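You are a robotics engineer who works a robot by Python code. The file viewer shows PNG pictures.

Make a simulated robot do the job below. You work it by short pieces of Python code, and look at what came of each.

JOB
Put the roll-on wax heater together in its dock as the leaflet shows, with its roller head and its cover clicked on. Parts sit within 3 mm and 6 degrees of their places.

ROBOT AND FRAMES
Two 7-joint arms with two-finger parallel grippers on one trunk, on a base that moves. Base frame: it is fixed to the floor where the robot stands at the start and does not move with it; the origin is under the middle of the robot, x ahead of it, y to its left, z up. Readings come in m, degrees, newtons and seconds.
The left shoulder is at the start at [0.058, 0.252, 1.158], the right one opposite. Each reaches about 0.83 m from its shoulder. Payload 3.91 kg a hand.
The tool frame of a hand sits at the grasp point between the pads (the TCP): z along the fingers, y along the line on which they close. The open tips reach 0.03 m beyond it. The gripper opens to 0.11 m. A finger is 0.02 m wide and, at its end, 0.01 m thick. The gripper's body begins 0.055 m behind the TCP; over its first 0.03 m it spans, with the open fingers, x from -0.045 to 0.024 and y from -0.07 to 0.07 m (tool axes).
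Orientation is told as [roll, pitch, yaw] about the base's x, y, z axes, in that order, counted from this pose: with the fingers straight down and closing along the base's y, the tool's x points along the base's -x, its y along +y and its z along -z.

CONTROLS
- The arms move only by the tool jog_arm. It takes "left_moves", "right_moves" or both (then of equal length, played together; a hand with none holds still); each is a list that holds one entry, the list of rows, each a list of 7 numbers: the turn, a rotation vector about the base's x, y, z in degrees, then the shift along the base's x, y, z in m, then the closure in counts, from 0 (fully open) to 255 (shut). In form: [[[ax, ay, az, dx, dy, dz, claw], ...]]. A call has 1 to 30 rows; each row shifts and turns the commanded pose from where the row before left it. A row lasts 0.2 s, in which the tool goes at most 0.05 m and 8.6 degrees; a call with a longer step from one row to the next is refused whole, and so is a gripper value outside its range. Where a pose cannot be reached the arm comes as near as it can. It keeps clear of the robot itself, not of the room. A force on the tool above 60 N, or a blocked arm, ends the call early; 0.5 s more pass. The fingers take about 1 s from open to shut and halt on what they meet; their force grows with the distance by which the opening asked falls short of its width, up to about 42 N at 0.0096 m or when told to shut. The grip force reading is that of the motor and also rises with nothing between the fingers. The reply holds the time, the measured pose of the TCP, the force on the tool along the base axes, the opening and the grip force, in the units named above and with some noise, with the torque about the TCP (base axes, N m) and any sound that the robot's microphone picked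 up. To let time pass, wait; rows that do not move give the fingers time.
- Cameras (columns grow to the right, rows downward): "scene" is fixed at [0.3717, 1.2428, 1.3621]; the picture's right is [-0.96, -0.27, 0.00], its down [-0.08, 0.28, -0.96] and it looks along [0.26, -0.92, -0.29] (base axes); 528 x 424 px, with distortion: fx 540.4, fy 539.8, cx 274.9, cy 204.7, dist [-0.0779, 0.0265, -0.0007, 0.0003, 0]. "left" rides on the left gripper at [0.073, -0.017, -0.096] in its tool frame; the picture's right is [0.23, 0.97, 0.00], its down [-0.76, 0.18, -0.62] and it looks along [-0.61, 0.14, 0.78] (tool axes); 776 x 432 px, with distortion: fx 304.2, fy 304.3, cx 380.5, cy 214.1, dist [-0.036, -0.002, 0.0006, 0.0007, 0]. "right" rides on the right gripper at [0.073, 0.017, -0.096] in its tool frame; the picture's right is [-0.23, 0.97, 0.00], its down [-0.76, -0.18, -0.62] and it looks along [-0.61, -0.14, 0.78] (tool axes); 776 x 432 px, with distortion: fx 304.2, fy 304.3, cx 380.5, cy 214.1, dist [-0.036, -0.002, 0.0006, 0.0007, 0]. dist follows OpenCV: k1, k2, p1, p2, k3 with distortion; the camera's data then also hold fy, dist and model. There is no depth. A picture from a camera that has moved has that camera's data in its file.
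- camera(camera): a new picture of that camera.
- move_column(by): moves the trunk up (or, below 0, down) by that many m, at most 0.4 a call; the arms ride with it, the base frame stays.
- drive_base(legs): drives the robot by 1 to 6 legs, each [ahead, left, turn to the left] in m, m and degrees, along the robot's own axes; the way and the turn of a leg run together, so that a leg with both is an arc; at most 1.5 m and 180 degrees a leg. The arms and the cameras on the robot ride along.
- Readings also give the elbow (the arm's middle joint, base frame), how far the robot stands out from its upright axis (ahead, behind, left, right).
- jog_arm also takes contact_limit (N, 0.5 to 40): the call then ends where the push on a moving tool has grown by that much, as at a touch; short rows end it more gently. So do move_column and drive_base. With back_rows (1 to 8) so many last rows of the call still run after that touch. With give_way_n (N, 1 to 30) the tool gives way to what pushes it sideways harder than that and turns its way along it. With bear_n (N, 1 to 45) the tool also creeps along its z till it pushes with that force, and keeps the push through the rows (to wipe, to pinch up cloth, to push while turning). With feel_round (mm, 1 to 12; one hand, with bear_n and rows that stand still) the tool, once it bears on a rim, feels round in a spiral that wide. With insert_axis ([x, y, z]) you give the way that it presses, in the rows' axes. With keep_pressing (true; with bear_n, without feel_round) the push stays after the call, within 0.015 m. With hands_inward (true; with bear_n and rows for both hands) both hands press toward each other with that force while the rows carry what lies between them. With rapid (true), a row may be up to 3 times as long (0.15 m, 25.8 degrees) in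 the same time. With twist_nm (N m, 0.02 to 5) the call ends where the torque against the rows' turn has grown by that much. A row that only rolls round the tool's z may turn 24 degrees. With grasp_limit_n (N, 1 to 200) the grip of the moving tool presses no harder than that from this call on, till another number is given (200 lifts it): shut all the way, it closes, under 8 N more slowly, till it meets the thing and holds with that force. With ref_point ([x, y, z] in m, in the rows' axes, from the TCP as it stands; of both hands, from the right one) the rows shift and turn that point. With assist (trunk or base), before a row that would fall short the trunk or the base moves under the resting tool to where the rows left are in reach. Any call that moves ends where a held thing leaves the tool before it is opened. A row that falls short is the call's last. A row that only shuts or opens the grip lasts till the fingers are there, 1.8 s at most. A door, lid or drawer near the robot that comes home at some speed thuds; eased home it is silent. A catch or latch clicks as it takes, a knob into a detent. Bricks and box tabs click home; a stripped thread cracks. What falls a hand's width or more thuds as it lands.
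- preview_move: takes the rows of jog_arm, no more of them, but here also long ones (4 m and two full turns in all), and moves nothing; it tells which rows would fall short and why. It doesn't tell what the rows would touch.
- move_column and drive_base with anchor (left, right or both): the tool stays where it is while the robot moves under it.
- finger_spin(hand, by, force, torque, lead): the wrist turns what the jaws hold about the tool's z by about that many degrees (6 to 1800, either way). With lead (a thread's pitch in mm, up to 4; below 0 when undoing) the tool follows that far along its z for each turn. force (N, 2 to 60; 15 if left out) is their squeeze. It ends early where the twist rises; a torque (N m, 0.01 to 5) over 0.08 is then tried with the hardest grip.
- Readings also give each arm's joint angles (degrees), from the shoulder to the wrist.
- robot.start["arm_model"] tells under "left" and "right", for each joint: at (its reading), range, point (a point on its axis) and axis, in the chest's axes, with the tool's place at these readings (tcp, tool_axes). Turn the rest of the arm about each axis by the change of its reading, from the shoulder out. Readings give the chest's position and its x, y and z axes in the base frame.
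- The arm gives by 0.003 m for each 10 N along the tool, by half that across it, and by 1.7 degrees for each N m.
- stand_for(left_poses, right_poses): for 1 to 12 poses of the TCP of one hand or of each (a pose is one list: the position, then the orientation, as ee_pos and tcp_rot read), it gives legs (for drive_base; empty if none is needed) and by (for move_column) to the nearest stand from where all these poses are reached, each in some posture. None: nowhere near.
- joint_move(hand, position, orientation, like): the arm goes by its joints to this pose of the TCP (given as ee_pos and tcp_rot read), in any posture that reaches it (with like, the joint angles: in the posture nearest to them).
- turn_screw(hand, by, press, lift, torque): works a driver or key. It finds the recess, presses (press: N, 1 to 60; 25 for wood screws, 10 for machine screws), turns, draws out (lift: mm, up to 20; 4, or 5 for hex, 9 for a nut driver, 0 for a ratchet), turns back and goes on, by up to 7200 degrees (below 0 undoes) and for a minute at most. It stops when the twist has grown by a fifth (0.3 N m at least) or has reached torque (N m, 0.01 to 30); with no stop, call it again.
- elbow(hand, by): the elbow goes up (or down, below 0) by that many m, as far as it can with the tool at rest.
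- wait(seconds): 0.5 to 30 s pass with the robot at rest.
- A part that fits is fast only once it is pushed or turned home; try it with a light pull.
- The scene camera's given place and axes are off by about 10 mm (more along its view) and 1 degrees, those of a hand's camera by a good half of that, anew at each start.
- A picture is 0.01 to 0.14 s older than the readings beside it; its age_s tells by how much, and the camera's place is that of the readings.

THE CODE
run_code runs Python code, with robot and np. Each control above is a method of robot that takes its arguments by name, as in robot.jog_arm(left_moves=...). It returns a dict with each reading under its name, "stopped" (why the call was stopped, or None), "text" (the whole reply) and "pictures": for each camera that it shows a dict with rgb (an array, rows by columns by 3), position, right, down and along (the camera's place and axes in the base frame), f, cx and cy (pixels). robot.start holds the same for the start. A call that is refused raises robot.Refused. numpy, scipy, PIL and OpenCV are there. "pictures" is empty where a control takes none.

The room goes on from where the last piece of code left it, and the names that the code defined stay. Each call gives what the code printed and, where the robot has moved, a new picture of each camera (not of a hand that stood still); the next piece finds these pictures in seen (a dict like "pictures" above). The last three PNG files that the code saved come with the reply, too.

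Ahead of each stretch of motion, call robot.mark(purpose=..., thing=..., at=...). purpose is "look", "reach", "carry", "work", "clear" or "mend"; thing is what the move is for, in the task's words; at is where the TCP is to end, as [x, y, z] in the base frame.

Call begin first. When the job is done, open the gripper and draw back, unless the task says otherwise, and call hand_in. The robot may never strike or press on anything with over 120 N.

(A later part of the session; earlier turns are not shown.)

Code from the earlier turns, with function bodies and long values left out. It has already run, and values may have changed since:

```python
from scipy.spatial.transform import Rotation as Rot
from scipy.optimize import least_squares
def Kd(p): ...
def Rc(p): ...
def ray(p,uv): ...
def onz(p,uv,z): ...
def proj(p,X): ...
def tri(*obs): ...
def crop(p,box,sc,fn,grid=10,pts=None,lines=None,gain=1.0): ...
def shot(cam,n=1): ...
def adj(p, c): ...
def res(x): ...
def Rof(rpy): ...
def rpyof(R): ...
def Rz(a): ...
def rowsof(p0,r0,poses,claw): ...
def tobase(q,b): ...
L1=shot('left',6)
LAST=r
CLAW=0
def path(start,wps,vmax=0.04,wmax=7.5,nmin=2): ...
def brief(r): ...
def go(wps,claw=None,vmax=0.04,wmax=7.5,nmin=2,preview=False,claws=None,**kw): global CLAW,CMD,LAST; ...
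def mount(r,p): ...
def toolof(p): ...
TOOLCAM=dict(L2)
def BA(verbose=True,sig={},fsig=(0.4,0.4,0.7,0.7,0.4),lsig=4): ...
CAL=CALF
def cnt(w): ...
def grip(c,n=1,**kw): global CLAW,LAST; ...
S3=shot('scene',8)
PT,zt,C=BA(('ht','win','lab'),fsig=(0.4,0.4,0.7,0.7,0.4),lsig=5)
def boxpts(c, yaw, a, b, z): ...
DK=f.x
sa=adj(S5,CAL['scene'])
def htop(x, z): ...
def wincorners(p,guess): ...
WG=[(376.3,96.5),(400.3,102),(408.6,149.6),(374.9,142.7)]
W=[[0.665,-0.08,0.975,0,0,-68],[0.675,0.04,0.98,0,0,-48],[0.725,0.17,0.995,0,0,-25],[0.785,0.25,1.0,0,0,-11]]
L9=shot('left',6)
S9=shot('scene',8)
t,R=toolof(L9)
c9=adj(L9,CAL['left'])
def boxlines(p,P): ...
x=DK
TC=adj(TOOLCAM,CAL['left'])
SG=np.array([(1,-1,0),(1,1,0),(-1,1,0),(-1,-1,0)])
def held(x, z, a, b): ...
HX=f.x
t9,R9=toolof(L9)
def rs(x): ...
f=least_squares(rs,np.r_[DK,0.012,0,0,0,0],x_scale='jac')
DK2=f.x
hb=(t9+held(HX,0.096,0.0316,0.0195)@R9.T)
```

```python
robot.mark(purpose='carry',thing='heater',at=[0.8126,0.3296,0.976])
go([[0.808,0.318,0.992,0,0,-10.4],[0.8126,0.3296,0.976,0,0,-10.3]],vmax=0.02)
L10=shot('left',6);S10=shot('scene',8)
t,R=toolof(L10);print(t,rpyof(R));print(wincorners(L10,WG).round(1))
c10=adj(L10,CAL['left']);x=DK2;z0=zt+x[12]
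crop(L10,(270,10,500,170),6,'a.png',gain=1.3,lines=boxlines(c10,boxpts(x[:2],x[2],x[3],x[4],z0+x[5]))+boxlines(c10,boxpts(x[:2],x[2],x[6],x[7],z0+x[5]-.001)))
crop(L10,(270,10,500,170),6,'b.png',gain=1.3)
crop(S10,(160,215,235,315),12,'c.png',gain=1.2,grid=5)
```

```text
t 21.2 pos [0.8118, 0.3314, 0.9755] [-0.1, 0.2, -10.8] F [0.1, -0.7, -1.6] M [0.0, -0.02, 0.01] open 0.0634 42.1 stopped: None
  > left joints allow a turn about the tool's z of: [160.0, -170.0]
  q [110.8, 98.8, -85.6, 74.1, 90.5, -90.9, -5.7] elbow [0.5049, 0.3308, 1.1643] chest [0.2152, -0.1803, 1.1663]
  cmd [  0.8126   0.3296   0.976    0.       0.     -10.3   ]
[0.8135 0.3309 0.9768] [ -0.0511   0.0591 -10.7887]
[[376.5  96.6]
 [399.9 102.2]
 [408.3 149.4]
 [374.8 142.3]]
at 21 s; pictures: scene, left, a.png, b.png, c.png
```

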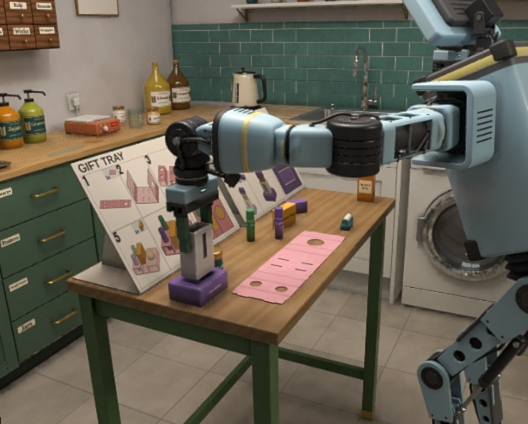

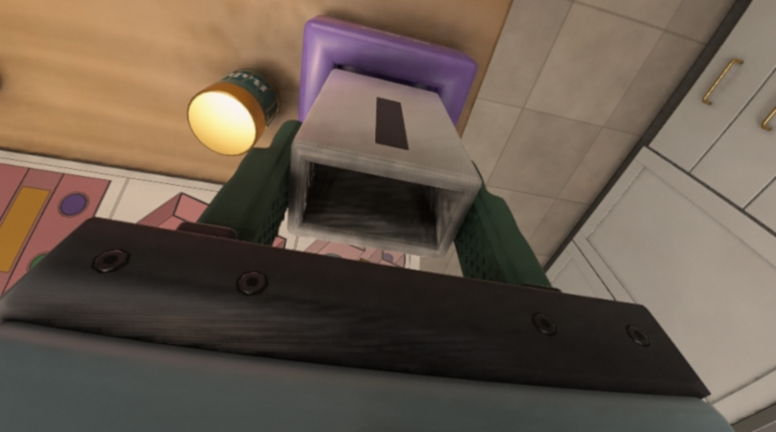

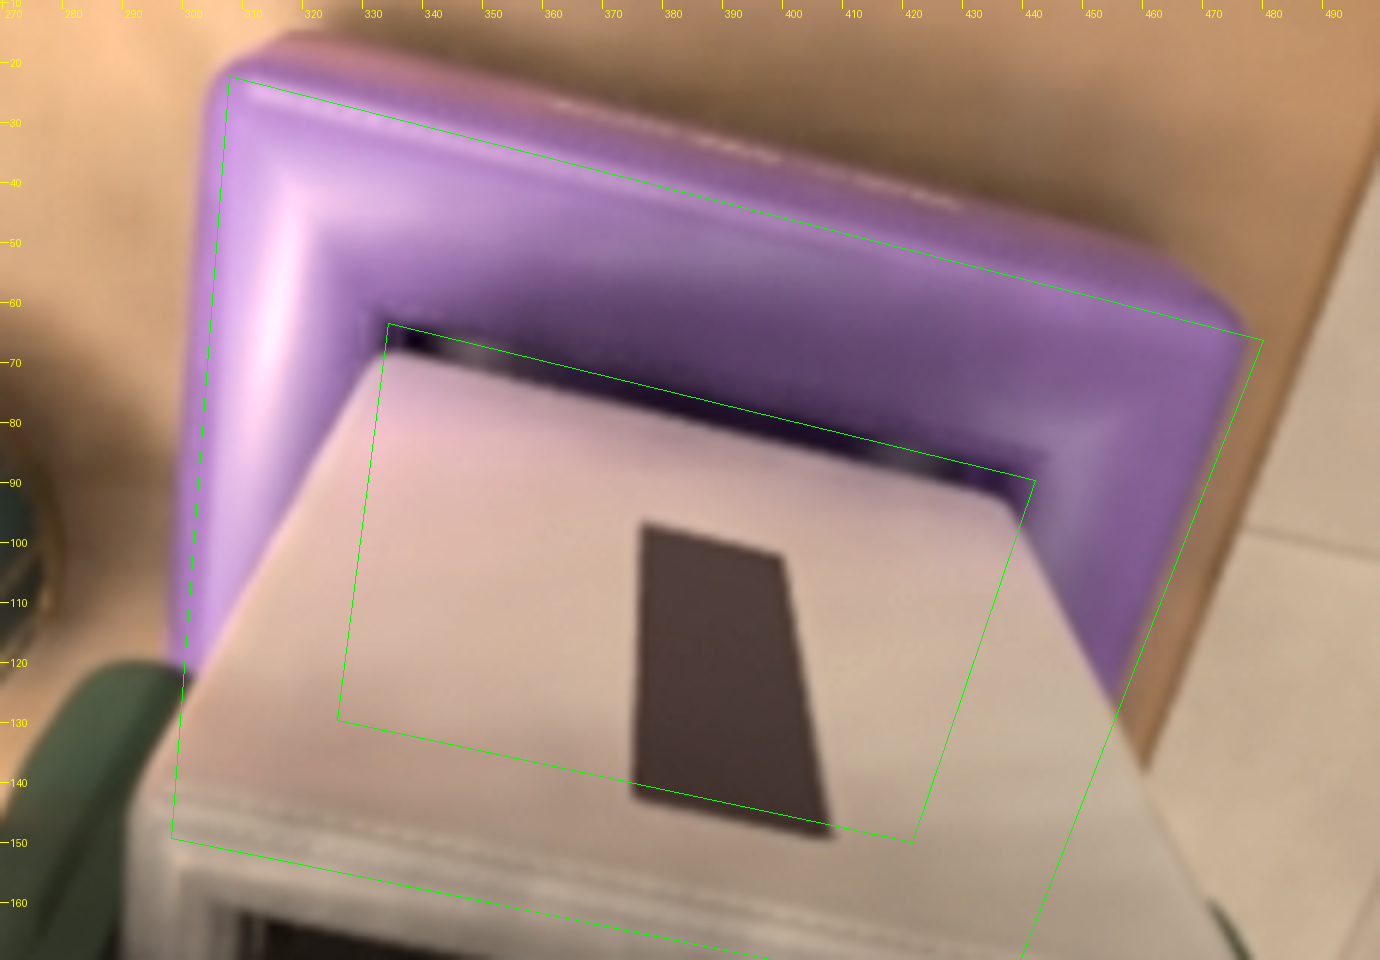

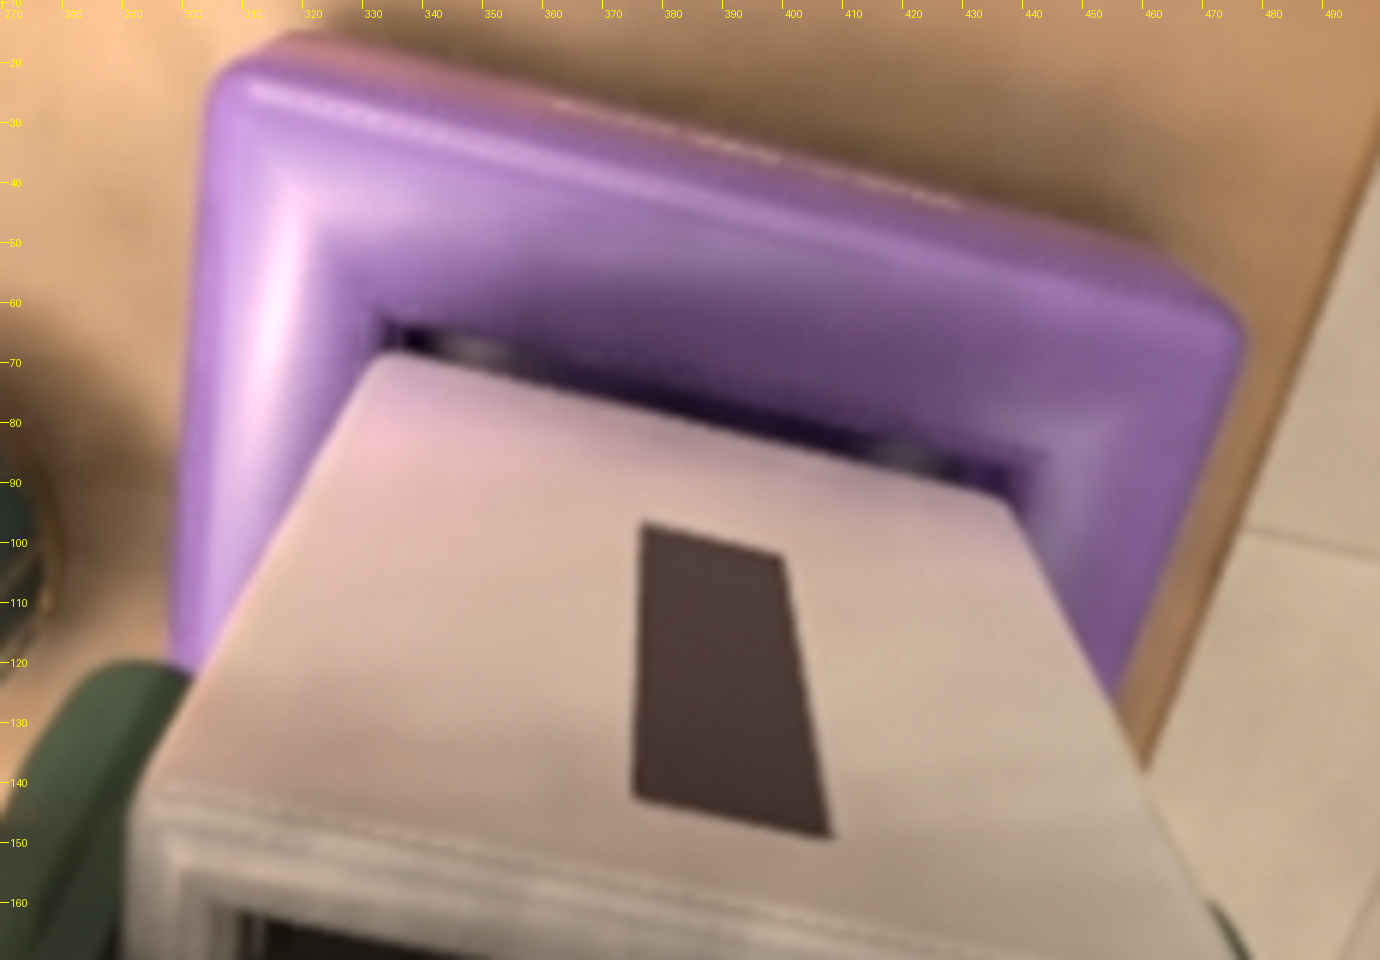

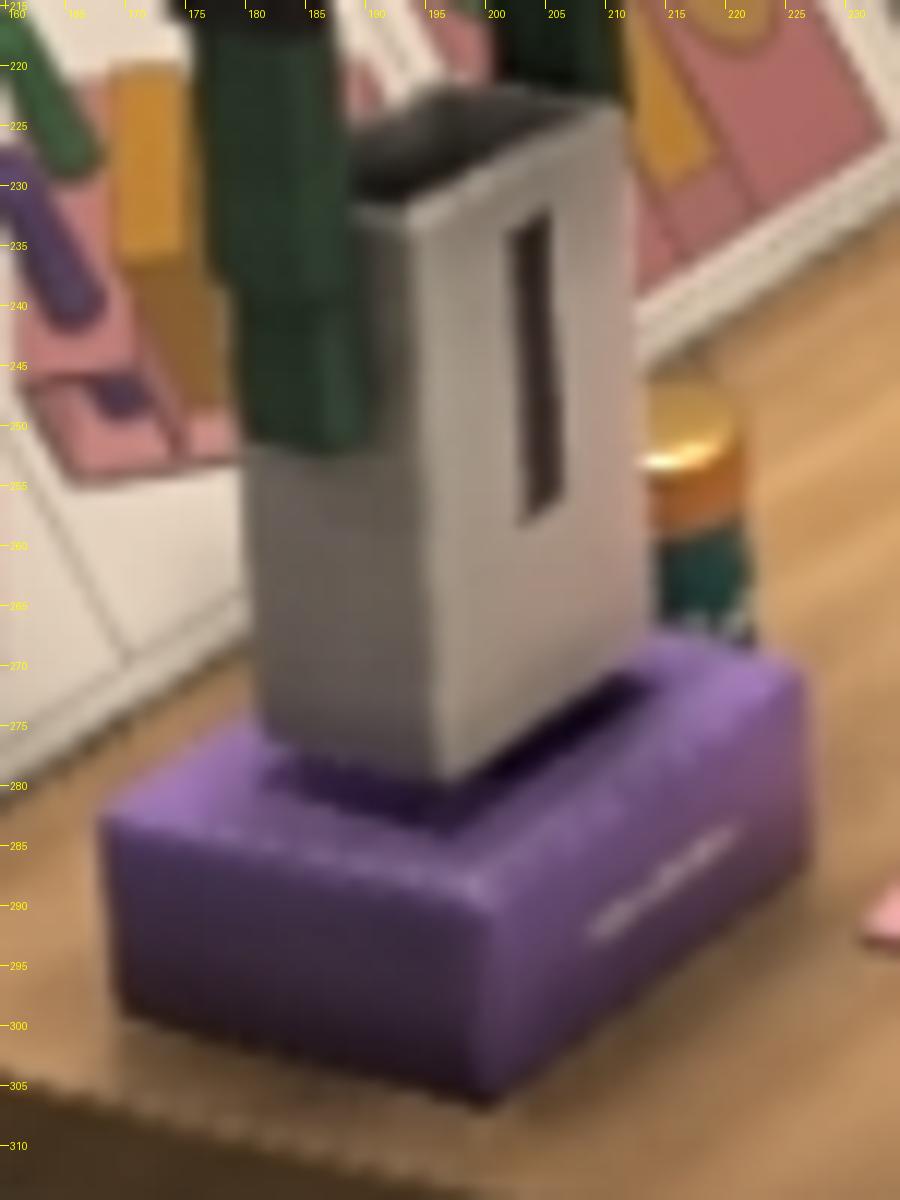

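```python
robot.mark(purpose='carry',thing='heater',at=[0.8126,0.3296,0.942])
r=go([[0.8126,0.3296,0.938,0,0,-10.0]],vmax=0.004,contact_limit=6)
L11=shot('left',4);S11=shot('scene',8)
t,R=toolof(L11);print(t,rpyof(R));print(wincorners(L11,WG).round(1))
crop(L11,(270,10,500,170),6,'b.png',gain=1.3)
crop(S11,(160,215,235,315),12,'c.png',gain=1.2,grid=5)
```

```text
t 24.1 pos [0.8129, 0.3321, 0.9445] [-0.1, 0.1, -10.2] F [0.9, 0.5, 0.4] M [-0.05, -0.01, 0.0] open 0.0634 41.7 stopped: stopped in row 12 (left hand): the force on the tool changed by as much as was asked; the commanded pose now lies on the row's line, as far along as the tool got
  > left joints allow a turn about the tool's z of: [160.0, -170.0]
  > stopped in row 12 (left hand): the force on the tool changed by as much as was asked; the commanded pose now lies on the row's line, as far along as the tool got
  q [107.8, 98.5, -89.1, 73.8, 92.6, -84.8, -5.3] elbow [0.5056, 0.3279, 1.1645] chest [0.215, -0.1804, 1.1663]
  cmd [  0.8129   0.3321   0.9445  -0.1      0.1    -10.2   ]
[0.8124 0.3317 0.9452] [ -0.0318   0.1229 -10.2187]
[[376.3  96.4]
 [400.1 101.9]
 [408.2 149.5]
 [374.9 142.3]]
at 24 s; pictures: scene, left, b.png, c.png
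```

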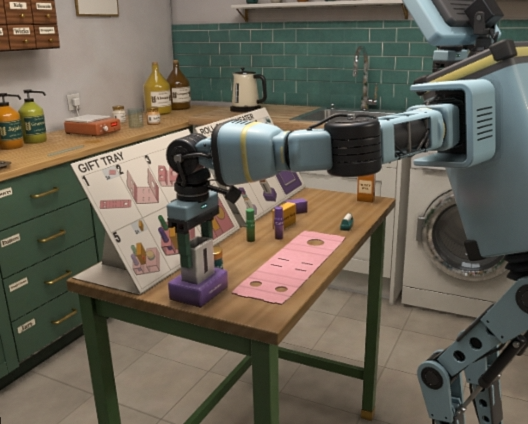

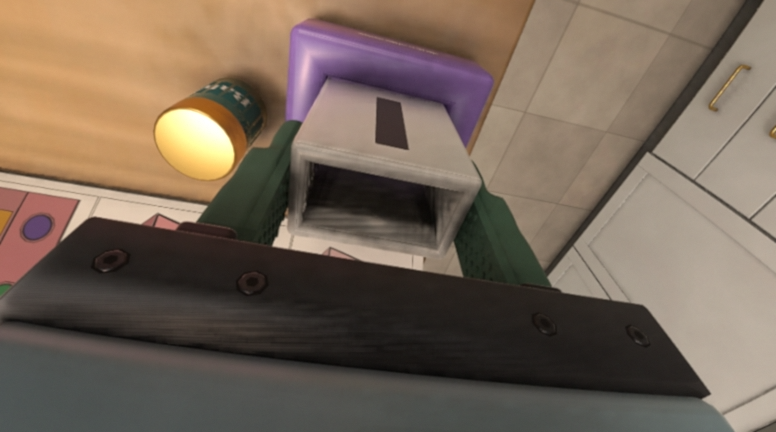

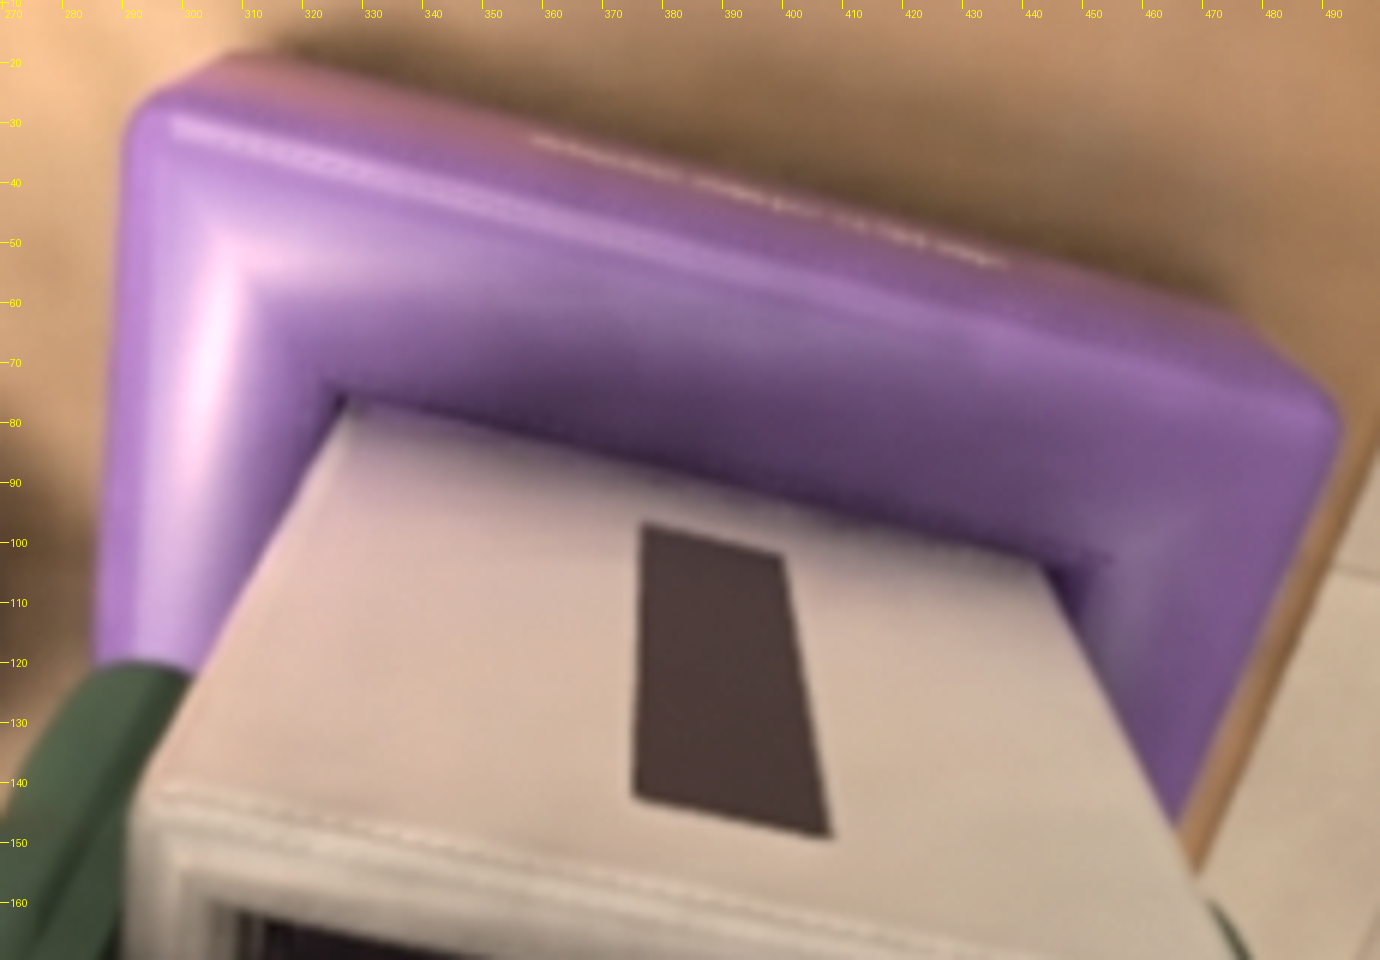

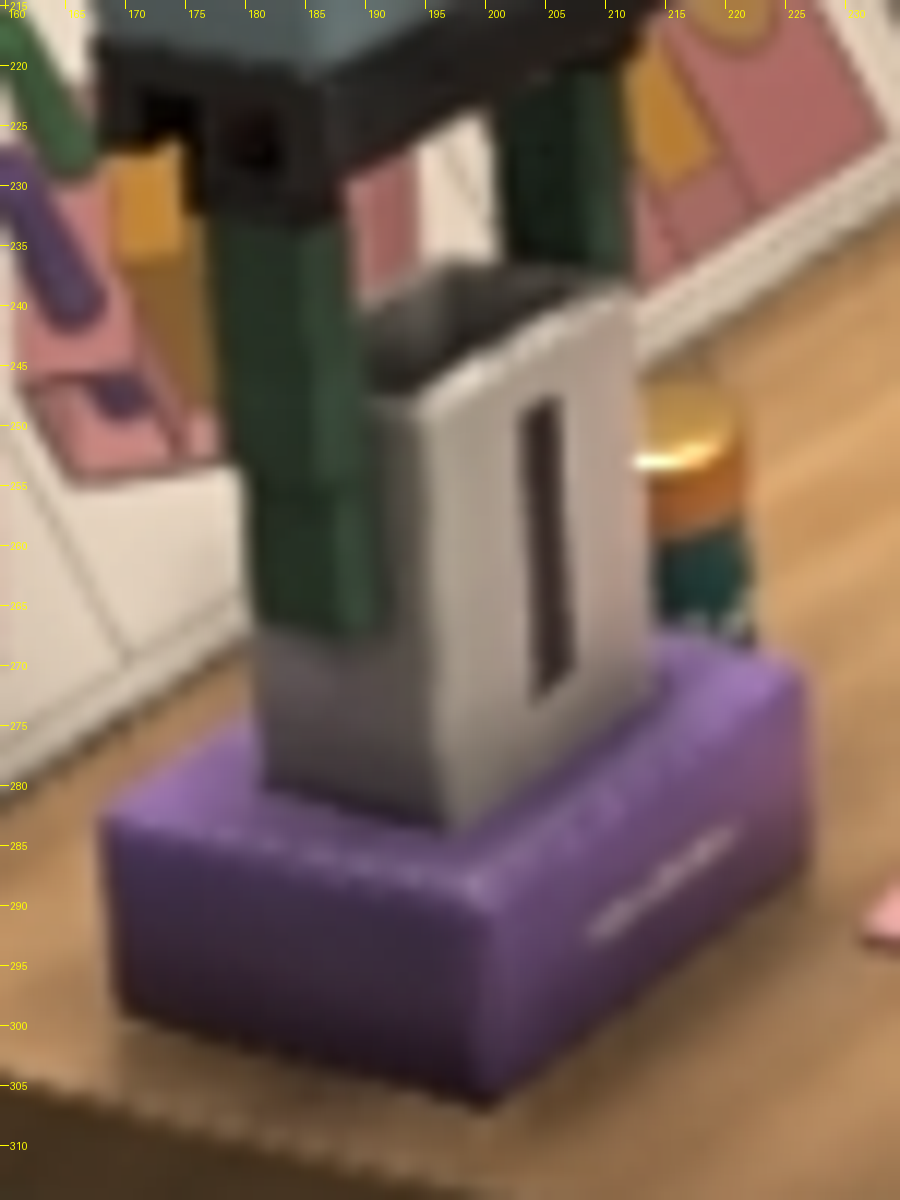

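```python
CMD=np.array([0.8126,0.3296,0.9445,0,0,-10.05])
c1=C['L1']
for z in(0.8412,0.848,0.855,0.862): print(z,onz(c1,(327.8,110.5),z))
print('inner far right top',onz(c1,(316.5,138.3),0.9355),onz(c1,(343.2,139.2),0.9355),onz(c1,(340.3,85.2),0.9355),onz(c1,(310.5,84.6),0.9355))
for nm,uv in dict(sh_near_left=(203.5,43.5),sh_far_left=(229,102.5),sh_near_right=(178.6,49.5)).items(): print(nm,[onz(c1,uv,z).round(4) for z in(0.943,0.947)])
for nm,uv in dict(n1=(197,53),n2=(219.5,101.5),n3=(205,105),n4=(180.6,57)).items(): print(nm,onz(c1,uv,0.954))
sa=adj(S3,CAL['scene'])
for z in(0.94,0.945,0.95,0.955): print(z,proj(sa,[[0.544,-0.3636,z],[0.594,-0.3694,z]]).round(1).tolist())
crop(S3,(350,158,382,206),24,'a.png',grid=2)
crop(L1,(380,195,450,280),12,'b.png',grid=5)
```

```text
0.8412 [ 0.6576 -0.3117  0.8412]
0.848 [ 0.6557 -0.3098  0.848 ]
0.855 [ 0.6538 -0.308   0.855 ]
0.862 [ 0.6518 -0.3061  0.862 ]
inner far right top [ 0.6548 -0.309   0.9355] [ 0.6637 -0.2827  0.9355] [ 0.6122 -0.2662  0.9355] [ 0.6036 -0.2927  0.9355]
sh_near_left [array([ 0.5435, -0.3646,  0.943 ]), array([ 0.5435, -0.3625,  0.947 ])]
sh_far_left [array([ 0.5943, -0.3717,  0.943 ]), array([ 0.5936, -0.3694,  0.947 ])]
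sh_near_right [array([ 0.5407, -0.3885,  0.943 ]), array([ 0.5408, -0.386 ,  0.947 ])]
n1 [ 0.5481 -0.3683  0.954 ]
n2 [ 0.5891 -0.3734  0.954 ]
n3 [ 0.5878 -0.3882  0.954 ]
n4 [ 0.5464 -0.3837  0.954 ]
0.94 [[373.5, 170.9], [357.5, 169.4]]
0.945 [[373.6, 169.3], [357.5, 167.8]]
0.95 [[373.7, 167.7], [357.6, 166.3]]
0.955 [[373.7, 166.1], [357.6, 164.7]]
at 24 s; pictures: a.png, b.png
```

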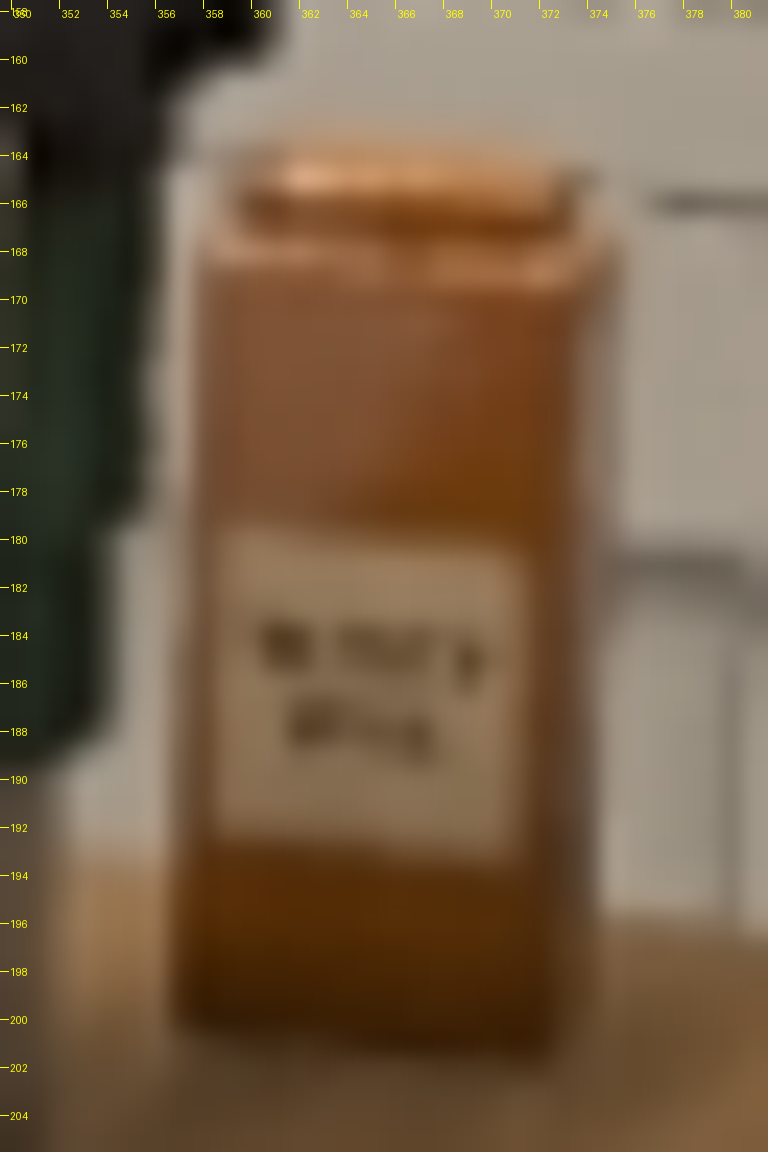

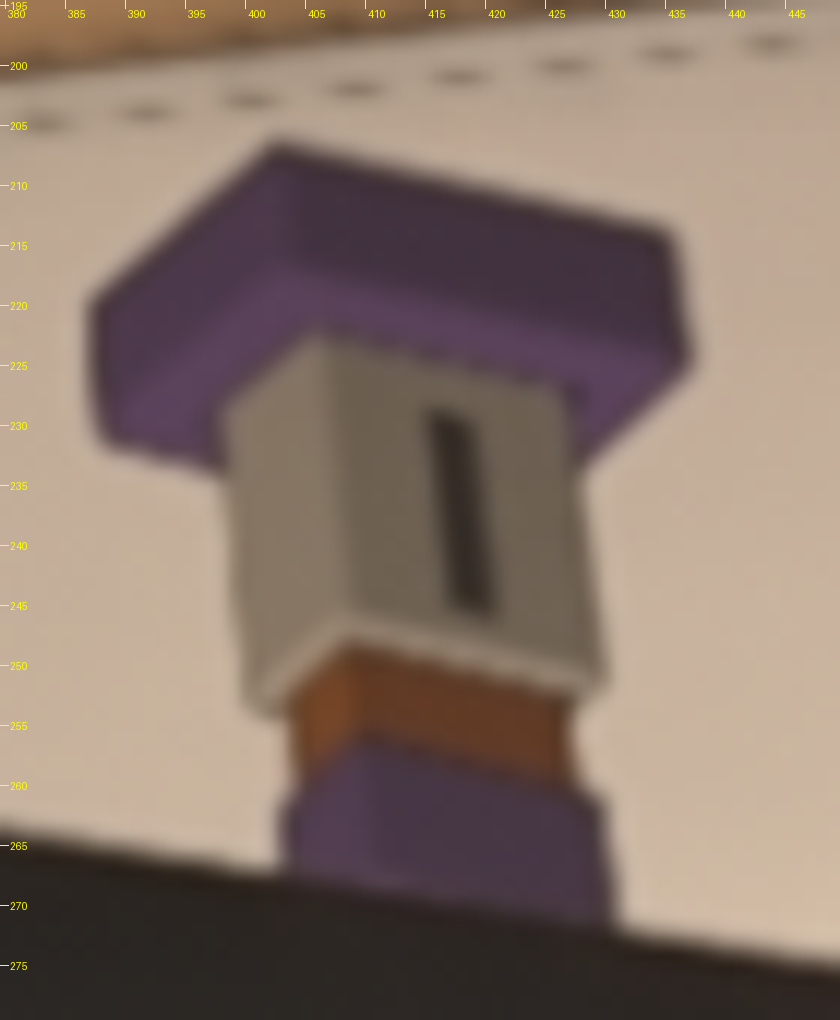

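```python
def go(wps,claw=None,vmax=0.04,wmax=7.5,nmin=2,preview=False,claws=None,**kw):
    global CMD,CLAW,LAST
    Q=path(CMD,wps,vmax,wmax,nmin);c=CLAW if claw is None else claw
    rows=rowsof(CMD[:3],CMD[3:],Q,c)
    if claws is not None:
        for i,row in enumerate(rows): row[6]=claws(i,len(rows))
    if preview:
        print(len(rows),robot.preview_move(left_moves=[rows])['text']);return
    r=robot.jog_arm(left_moves=[rows],**kw);LAST=r;CLAW=rows[-1][6]
    if not r['stopped']: CMD=Q[-1].copy()
    elif "on the row's line" in r['stopped']:
        QQ=np.array([CMD,*Q]);D=np.concatenate([np.linspace(QQ[i],QQ[i+1],40) for i in range(len(Q))])
        CMD=D[np.argmin(np.linalg.norm(D[:,:3]-r['left_ee_pos'],axis=1))].copy()
    else: CMD=np.array([*r['left_ee_pos'],*r['left_tcp_rot']],float)
    brief(r);print('  cmd',CMD);return r
robot.mark(purpose='clear',thing='heater',at=[0.8126,0.3296,1.01])
grip(cnt(0.08))
L12=shot('left',4);print(wincorners(L12,WG).round(1))
W=[[0.812,0.328,0.995,0,0,-10.05],[0.775,0.24,1.04,0,0,-20],[0.66,-0.08,1.05,0,0,-60],[0.578,-0.34,1.03,0,0,-93],[0.5662,-0.3793,1.0,0,0,-97.2]]
go(W,preview=True)
robot.mark(purpose='reach',thing='wax cartridge',at=[0.5662,-0.3793,1.0])
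go(W,vmax=0.045)
L13=shot('left',6);S13=shot('scene',8)
t,R=toolof(L13);print(t,rpyof(R))
crop(L13,(300,50,470,190),8,'a.png',gain=1.2)
crop(S13,(160,225,235,315),12,'c.png',gain=1.2,grid=5)
```

```text
t 24.7 pos [0.8132, 0.3299, 0.945] [-0.1, 0.1, -10.2] F [0.1, 0.0, 0.2] M [-0.01, -0.03, 0.01] open 0.0793 0.1 stopped: None
  > left joints allow a turn about the tool's z of: [160.0, -170.0]
  q [107.8, 98.5, -89.1, 73.9, 92.6, -84.8, -5.2] elbow [0.5056, 0.3279, 1.1645] chest [0.2151, -0.1804, 1.1663]
[[378.3  96.2]
 [402.3 101.8]
 [411.  149.2]
 [377.6 142. ]]
23 every row is in reach
t 29.2 pos [0.5642, -0.3793, 1.0] [0.2, 0.3, -97.7] F [-0.1, -0.3, -0.2] M [0.02, -0.01, -0.04] open 0.0793 0.0 stopped: None
  > left joints allow a turn about the tool's z of: [190.0, -150.0]
  q [114.0, 13.9, -83.7, 99.6, 90.3, -96.5, 17.8] elbow [0.666, -0.0899, 1.1603] chest [0.2151, -0.1805, 1.1661]
  cmd [  0.5662  -0.3793   1.       0.       0.     -97.2   ]
[ 0.5663 -0.3786  1.0012] [  0.2324   0.2308 -97.6128]
at 29 s; pictures: scene, left, a.png, c.png
```

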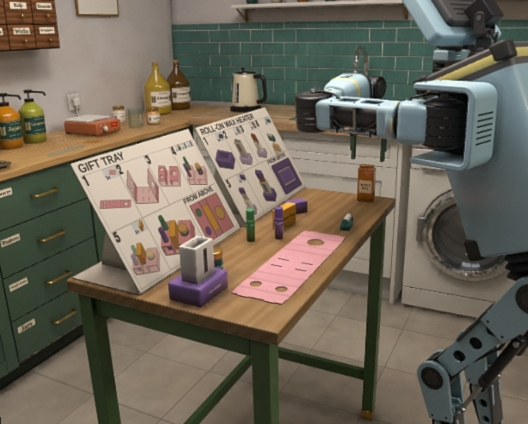

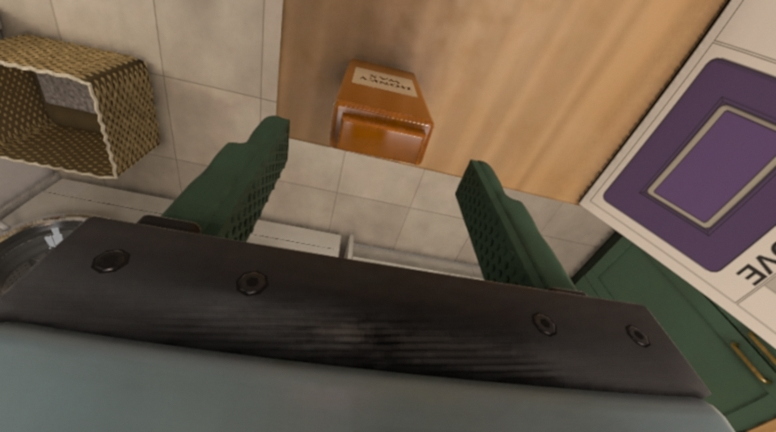

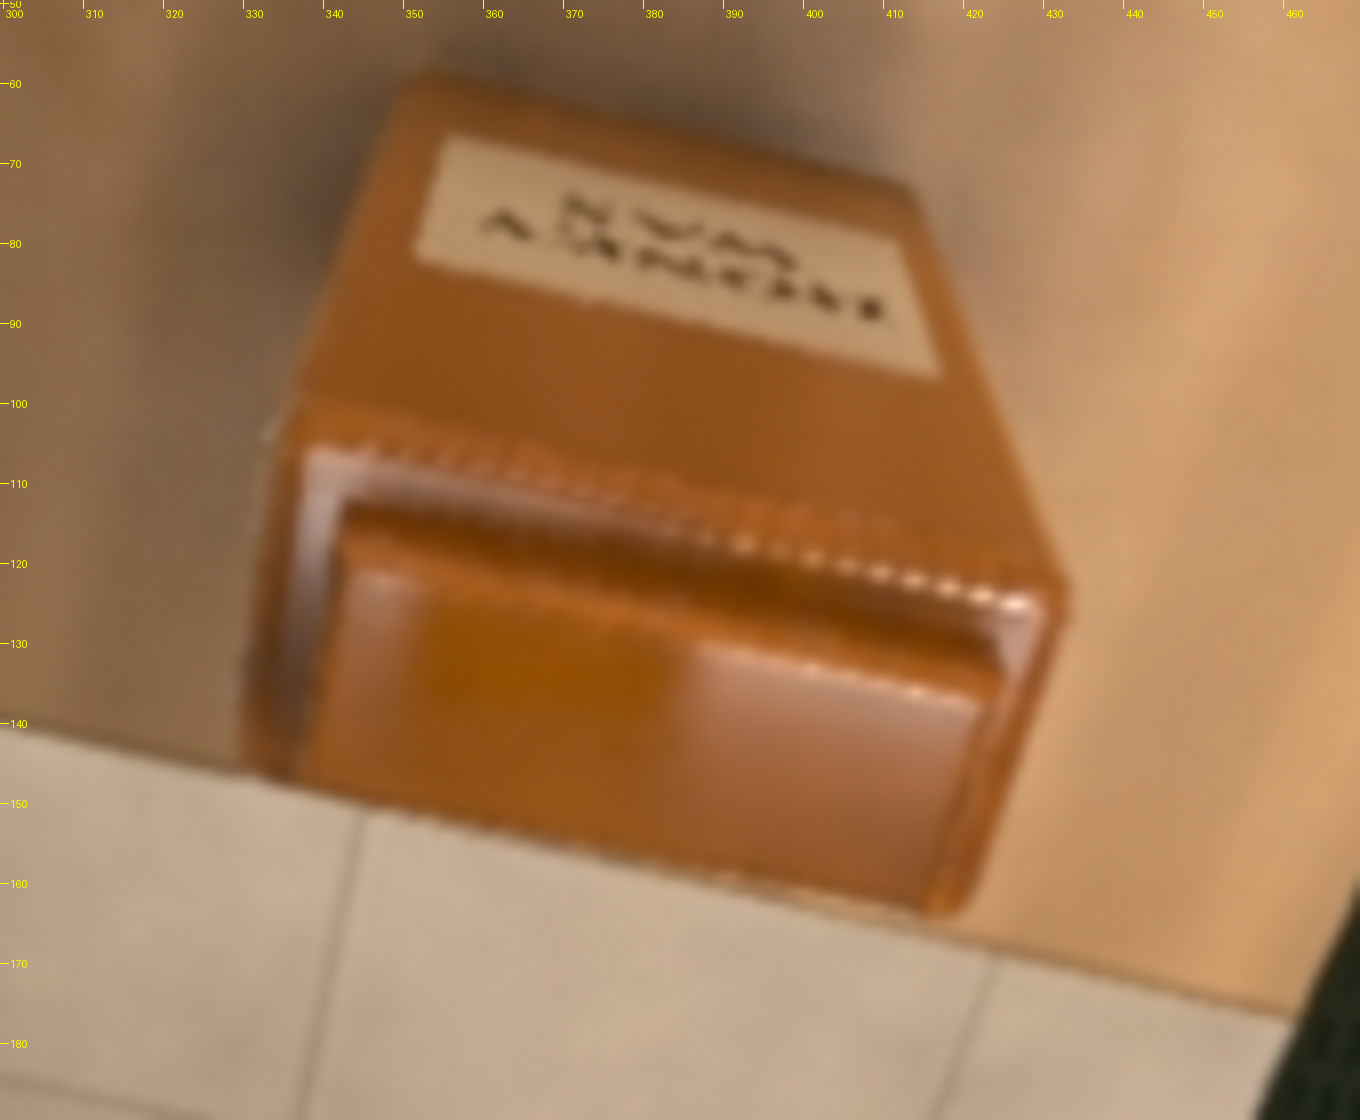

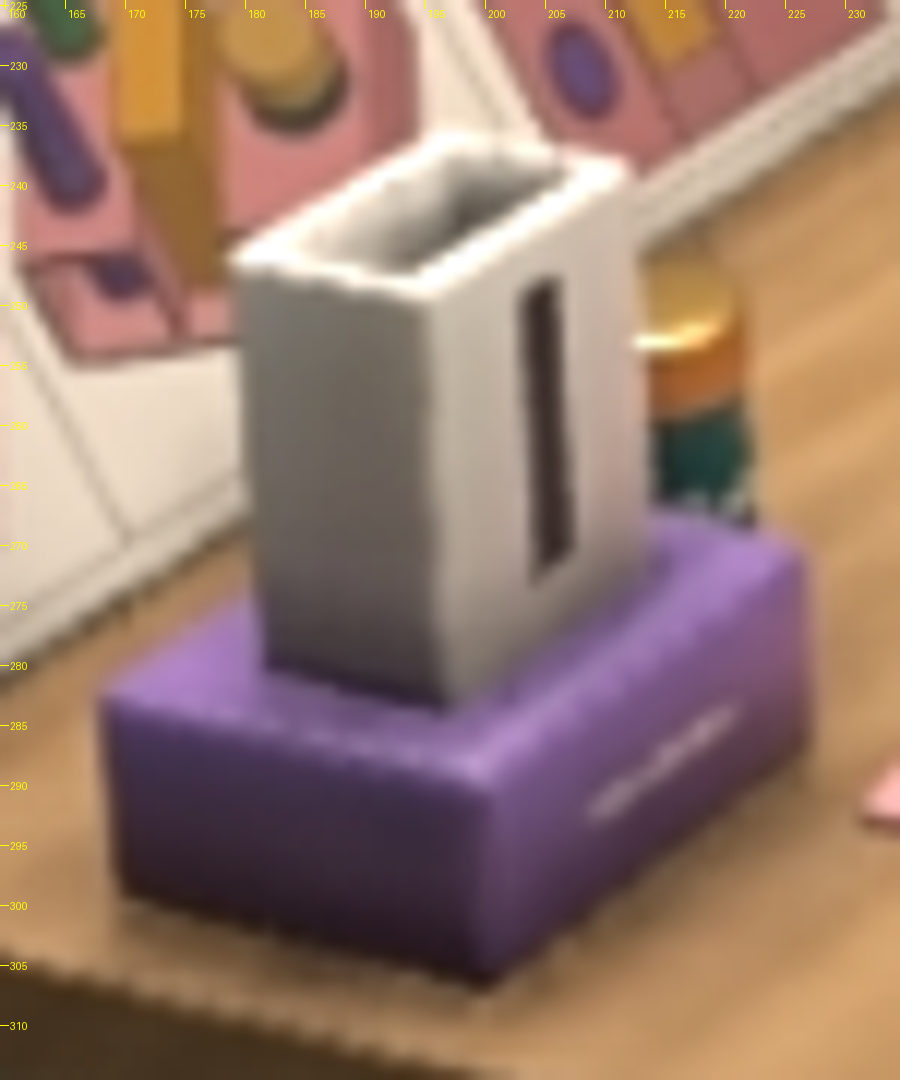

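```python
c13=adj(L13,CAL['left'])
for k,uv in dict(lab1=(355.3,66.2),lab2=(411.8,79.6),lab3=(417.7,97),lab4=(351.3,82)).items(): print(k,onz(c13,uv,PT[k][2]),PT[k])
def rs(x):
    X=np.r_[x[:3],0,0,x[3]]
    return np.r_[(proj(TC,held(X,0,0.0252,x[4]))-[(334,101),(434,123),(419.5,165.5),(329,146)]).ravel(),(proj(TC,held(X,0.105,0.0252,x[4])[:2])-[(350.5,58),(413.5,73)]).ravel()]
f=least_squares(rs,[0,0,0.055,0,0.012]);print('cart in tool',f.x,f.fun.round(1))
t,R=toolof(L13);print('world delta',R@f.x[:3])
```

```text
lab1 [ 0.5486 -0.3621  0.8687] [ 0.5489 -0.3627  0.8687]
lab2 [ 0.5889 -0.3671  0.8684] [ 0.589  -0.3677  0.8684]
lab3 [ 0.589  -0.3672  0.9087] [ 0.5894 -0.3682  0.9087]
lab4 [ 0.5488 -0.3623  0.9091] [ 0.5491 -0.3629  0.9091]
cart in tool [ 0.0009  0.0002  0.0547 -0.6365  0.0122] [ 0.2  0.3 -0.7  0.2 -0.2 -0.7 -0.7  0.5  0.8 -0.4  1.4 -0.2]
world delta [ 0.0005  0.0011 -0.0547]
at 29 s; pictures: none, as the robot has not moved
```

```python
robot.mark(purpose='reach',thing='wax cartridge',at=[0.5667,-0.3782,0.957])
go([[0.5667,-0.3782,0.957,0,0,-96.7]],claw=cnt(0.066),vmax=0.015)
grip(255)
L14=shot('left',4)
robot.mark(purpose='carry',thing='wax cartridge',at=[0.57,-0.372,0.985])
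go([[0.5667,-0.3782,0.97,0,0,-96.7],[0.57,-0.372,0.985,0,0,-96]],vmax=0.015)
L15=shot('left',6)
crop(L14,(290,40,480,220),7,'a.png',gain=1.2)
crop(L15,(290,40,480,220),7,'b.png',gain=1.2)
```

```text
t 30.6 pos [0.5654, -0.377, 0.9585] [0.3, 0.3, -97.2] F [0.0, 0.6, -0.1] M [0.01, -0.02, 0.03] open 0.0656 0.1 stopped: None
  > left joints allow a turn about the tool's z of: [190.0, -160.0]
  q [109.9, 14.4, -86.4, 100.0, 85.8, -93.5, 17.9] elbow [0.6709, -0.087, 1.1334] chest [0.2151, -0.1805, 1.1661]
  cmd [  0.5667  -0.3782   0.957    0.       0.     -96.7   ]
t 31.5 pos [0.5652, -0.3769, 0.9584] [0.3, 0.3, -97.2] F [0.2, -0.1, 0.6] M [0.0, 0.01, 0.0] open 0.0511 41.6 stopped: None
  > left joints allow a turn about the tool's z of: [190.0, -160.0]
  q [109.9, 14.4, -86.5, 100.0, 85.8, -93.5, 17.9] elbow [0.6709, -0.087, 1.1334] chest [0.2151, -0.1805, 1.1661]
t 32.8 pos [0.5695, -0.3695, 0.9856] [0.3, 0.3, -96.1] F [0.2, 0.4, -1.8] M [0.01, -0.03, 0.01] open 0.0511 41.9 stopped: None
  > left joints allow a turn about the tool's z of: [190.0, -150.0]
  q [112.0, 15.6, -84.1, 101.1, 88.3, -95.9, 19.0] elbow [0.6703, -0.0823, 1.1457] chest [0.2151, -0.1806, 1.1661]
  cmd [  0.57   -0.372   0.985   0.      0.    -96.   ]
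at 33 s; pictures: scene, left, a.png, b.png
```

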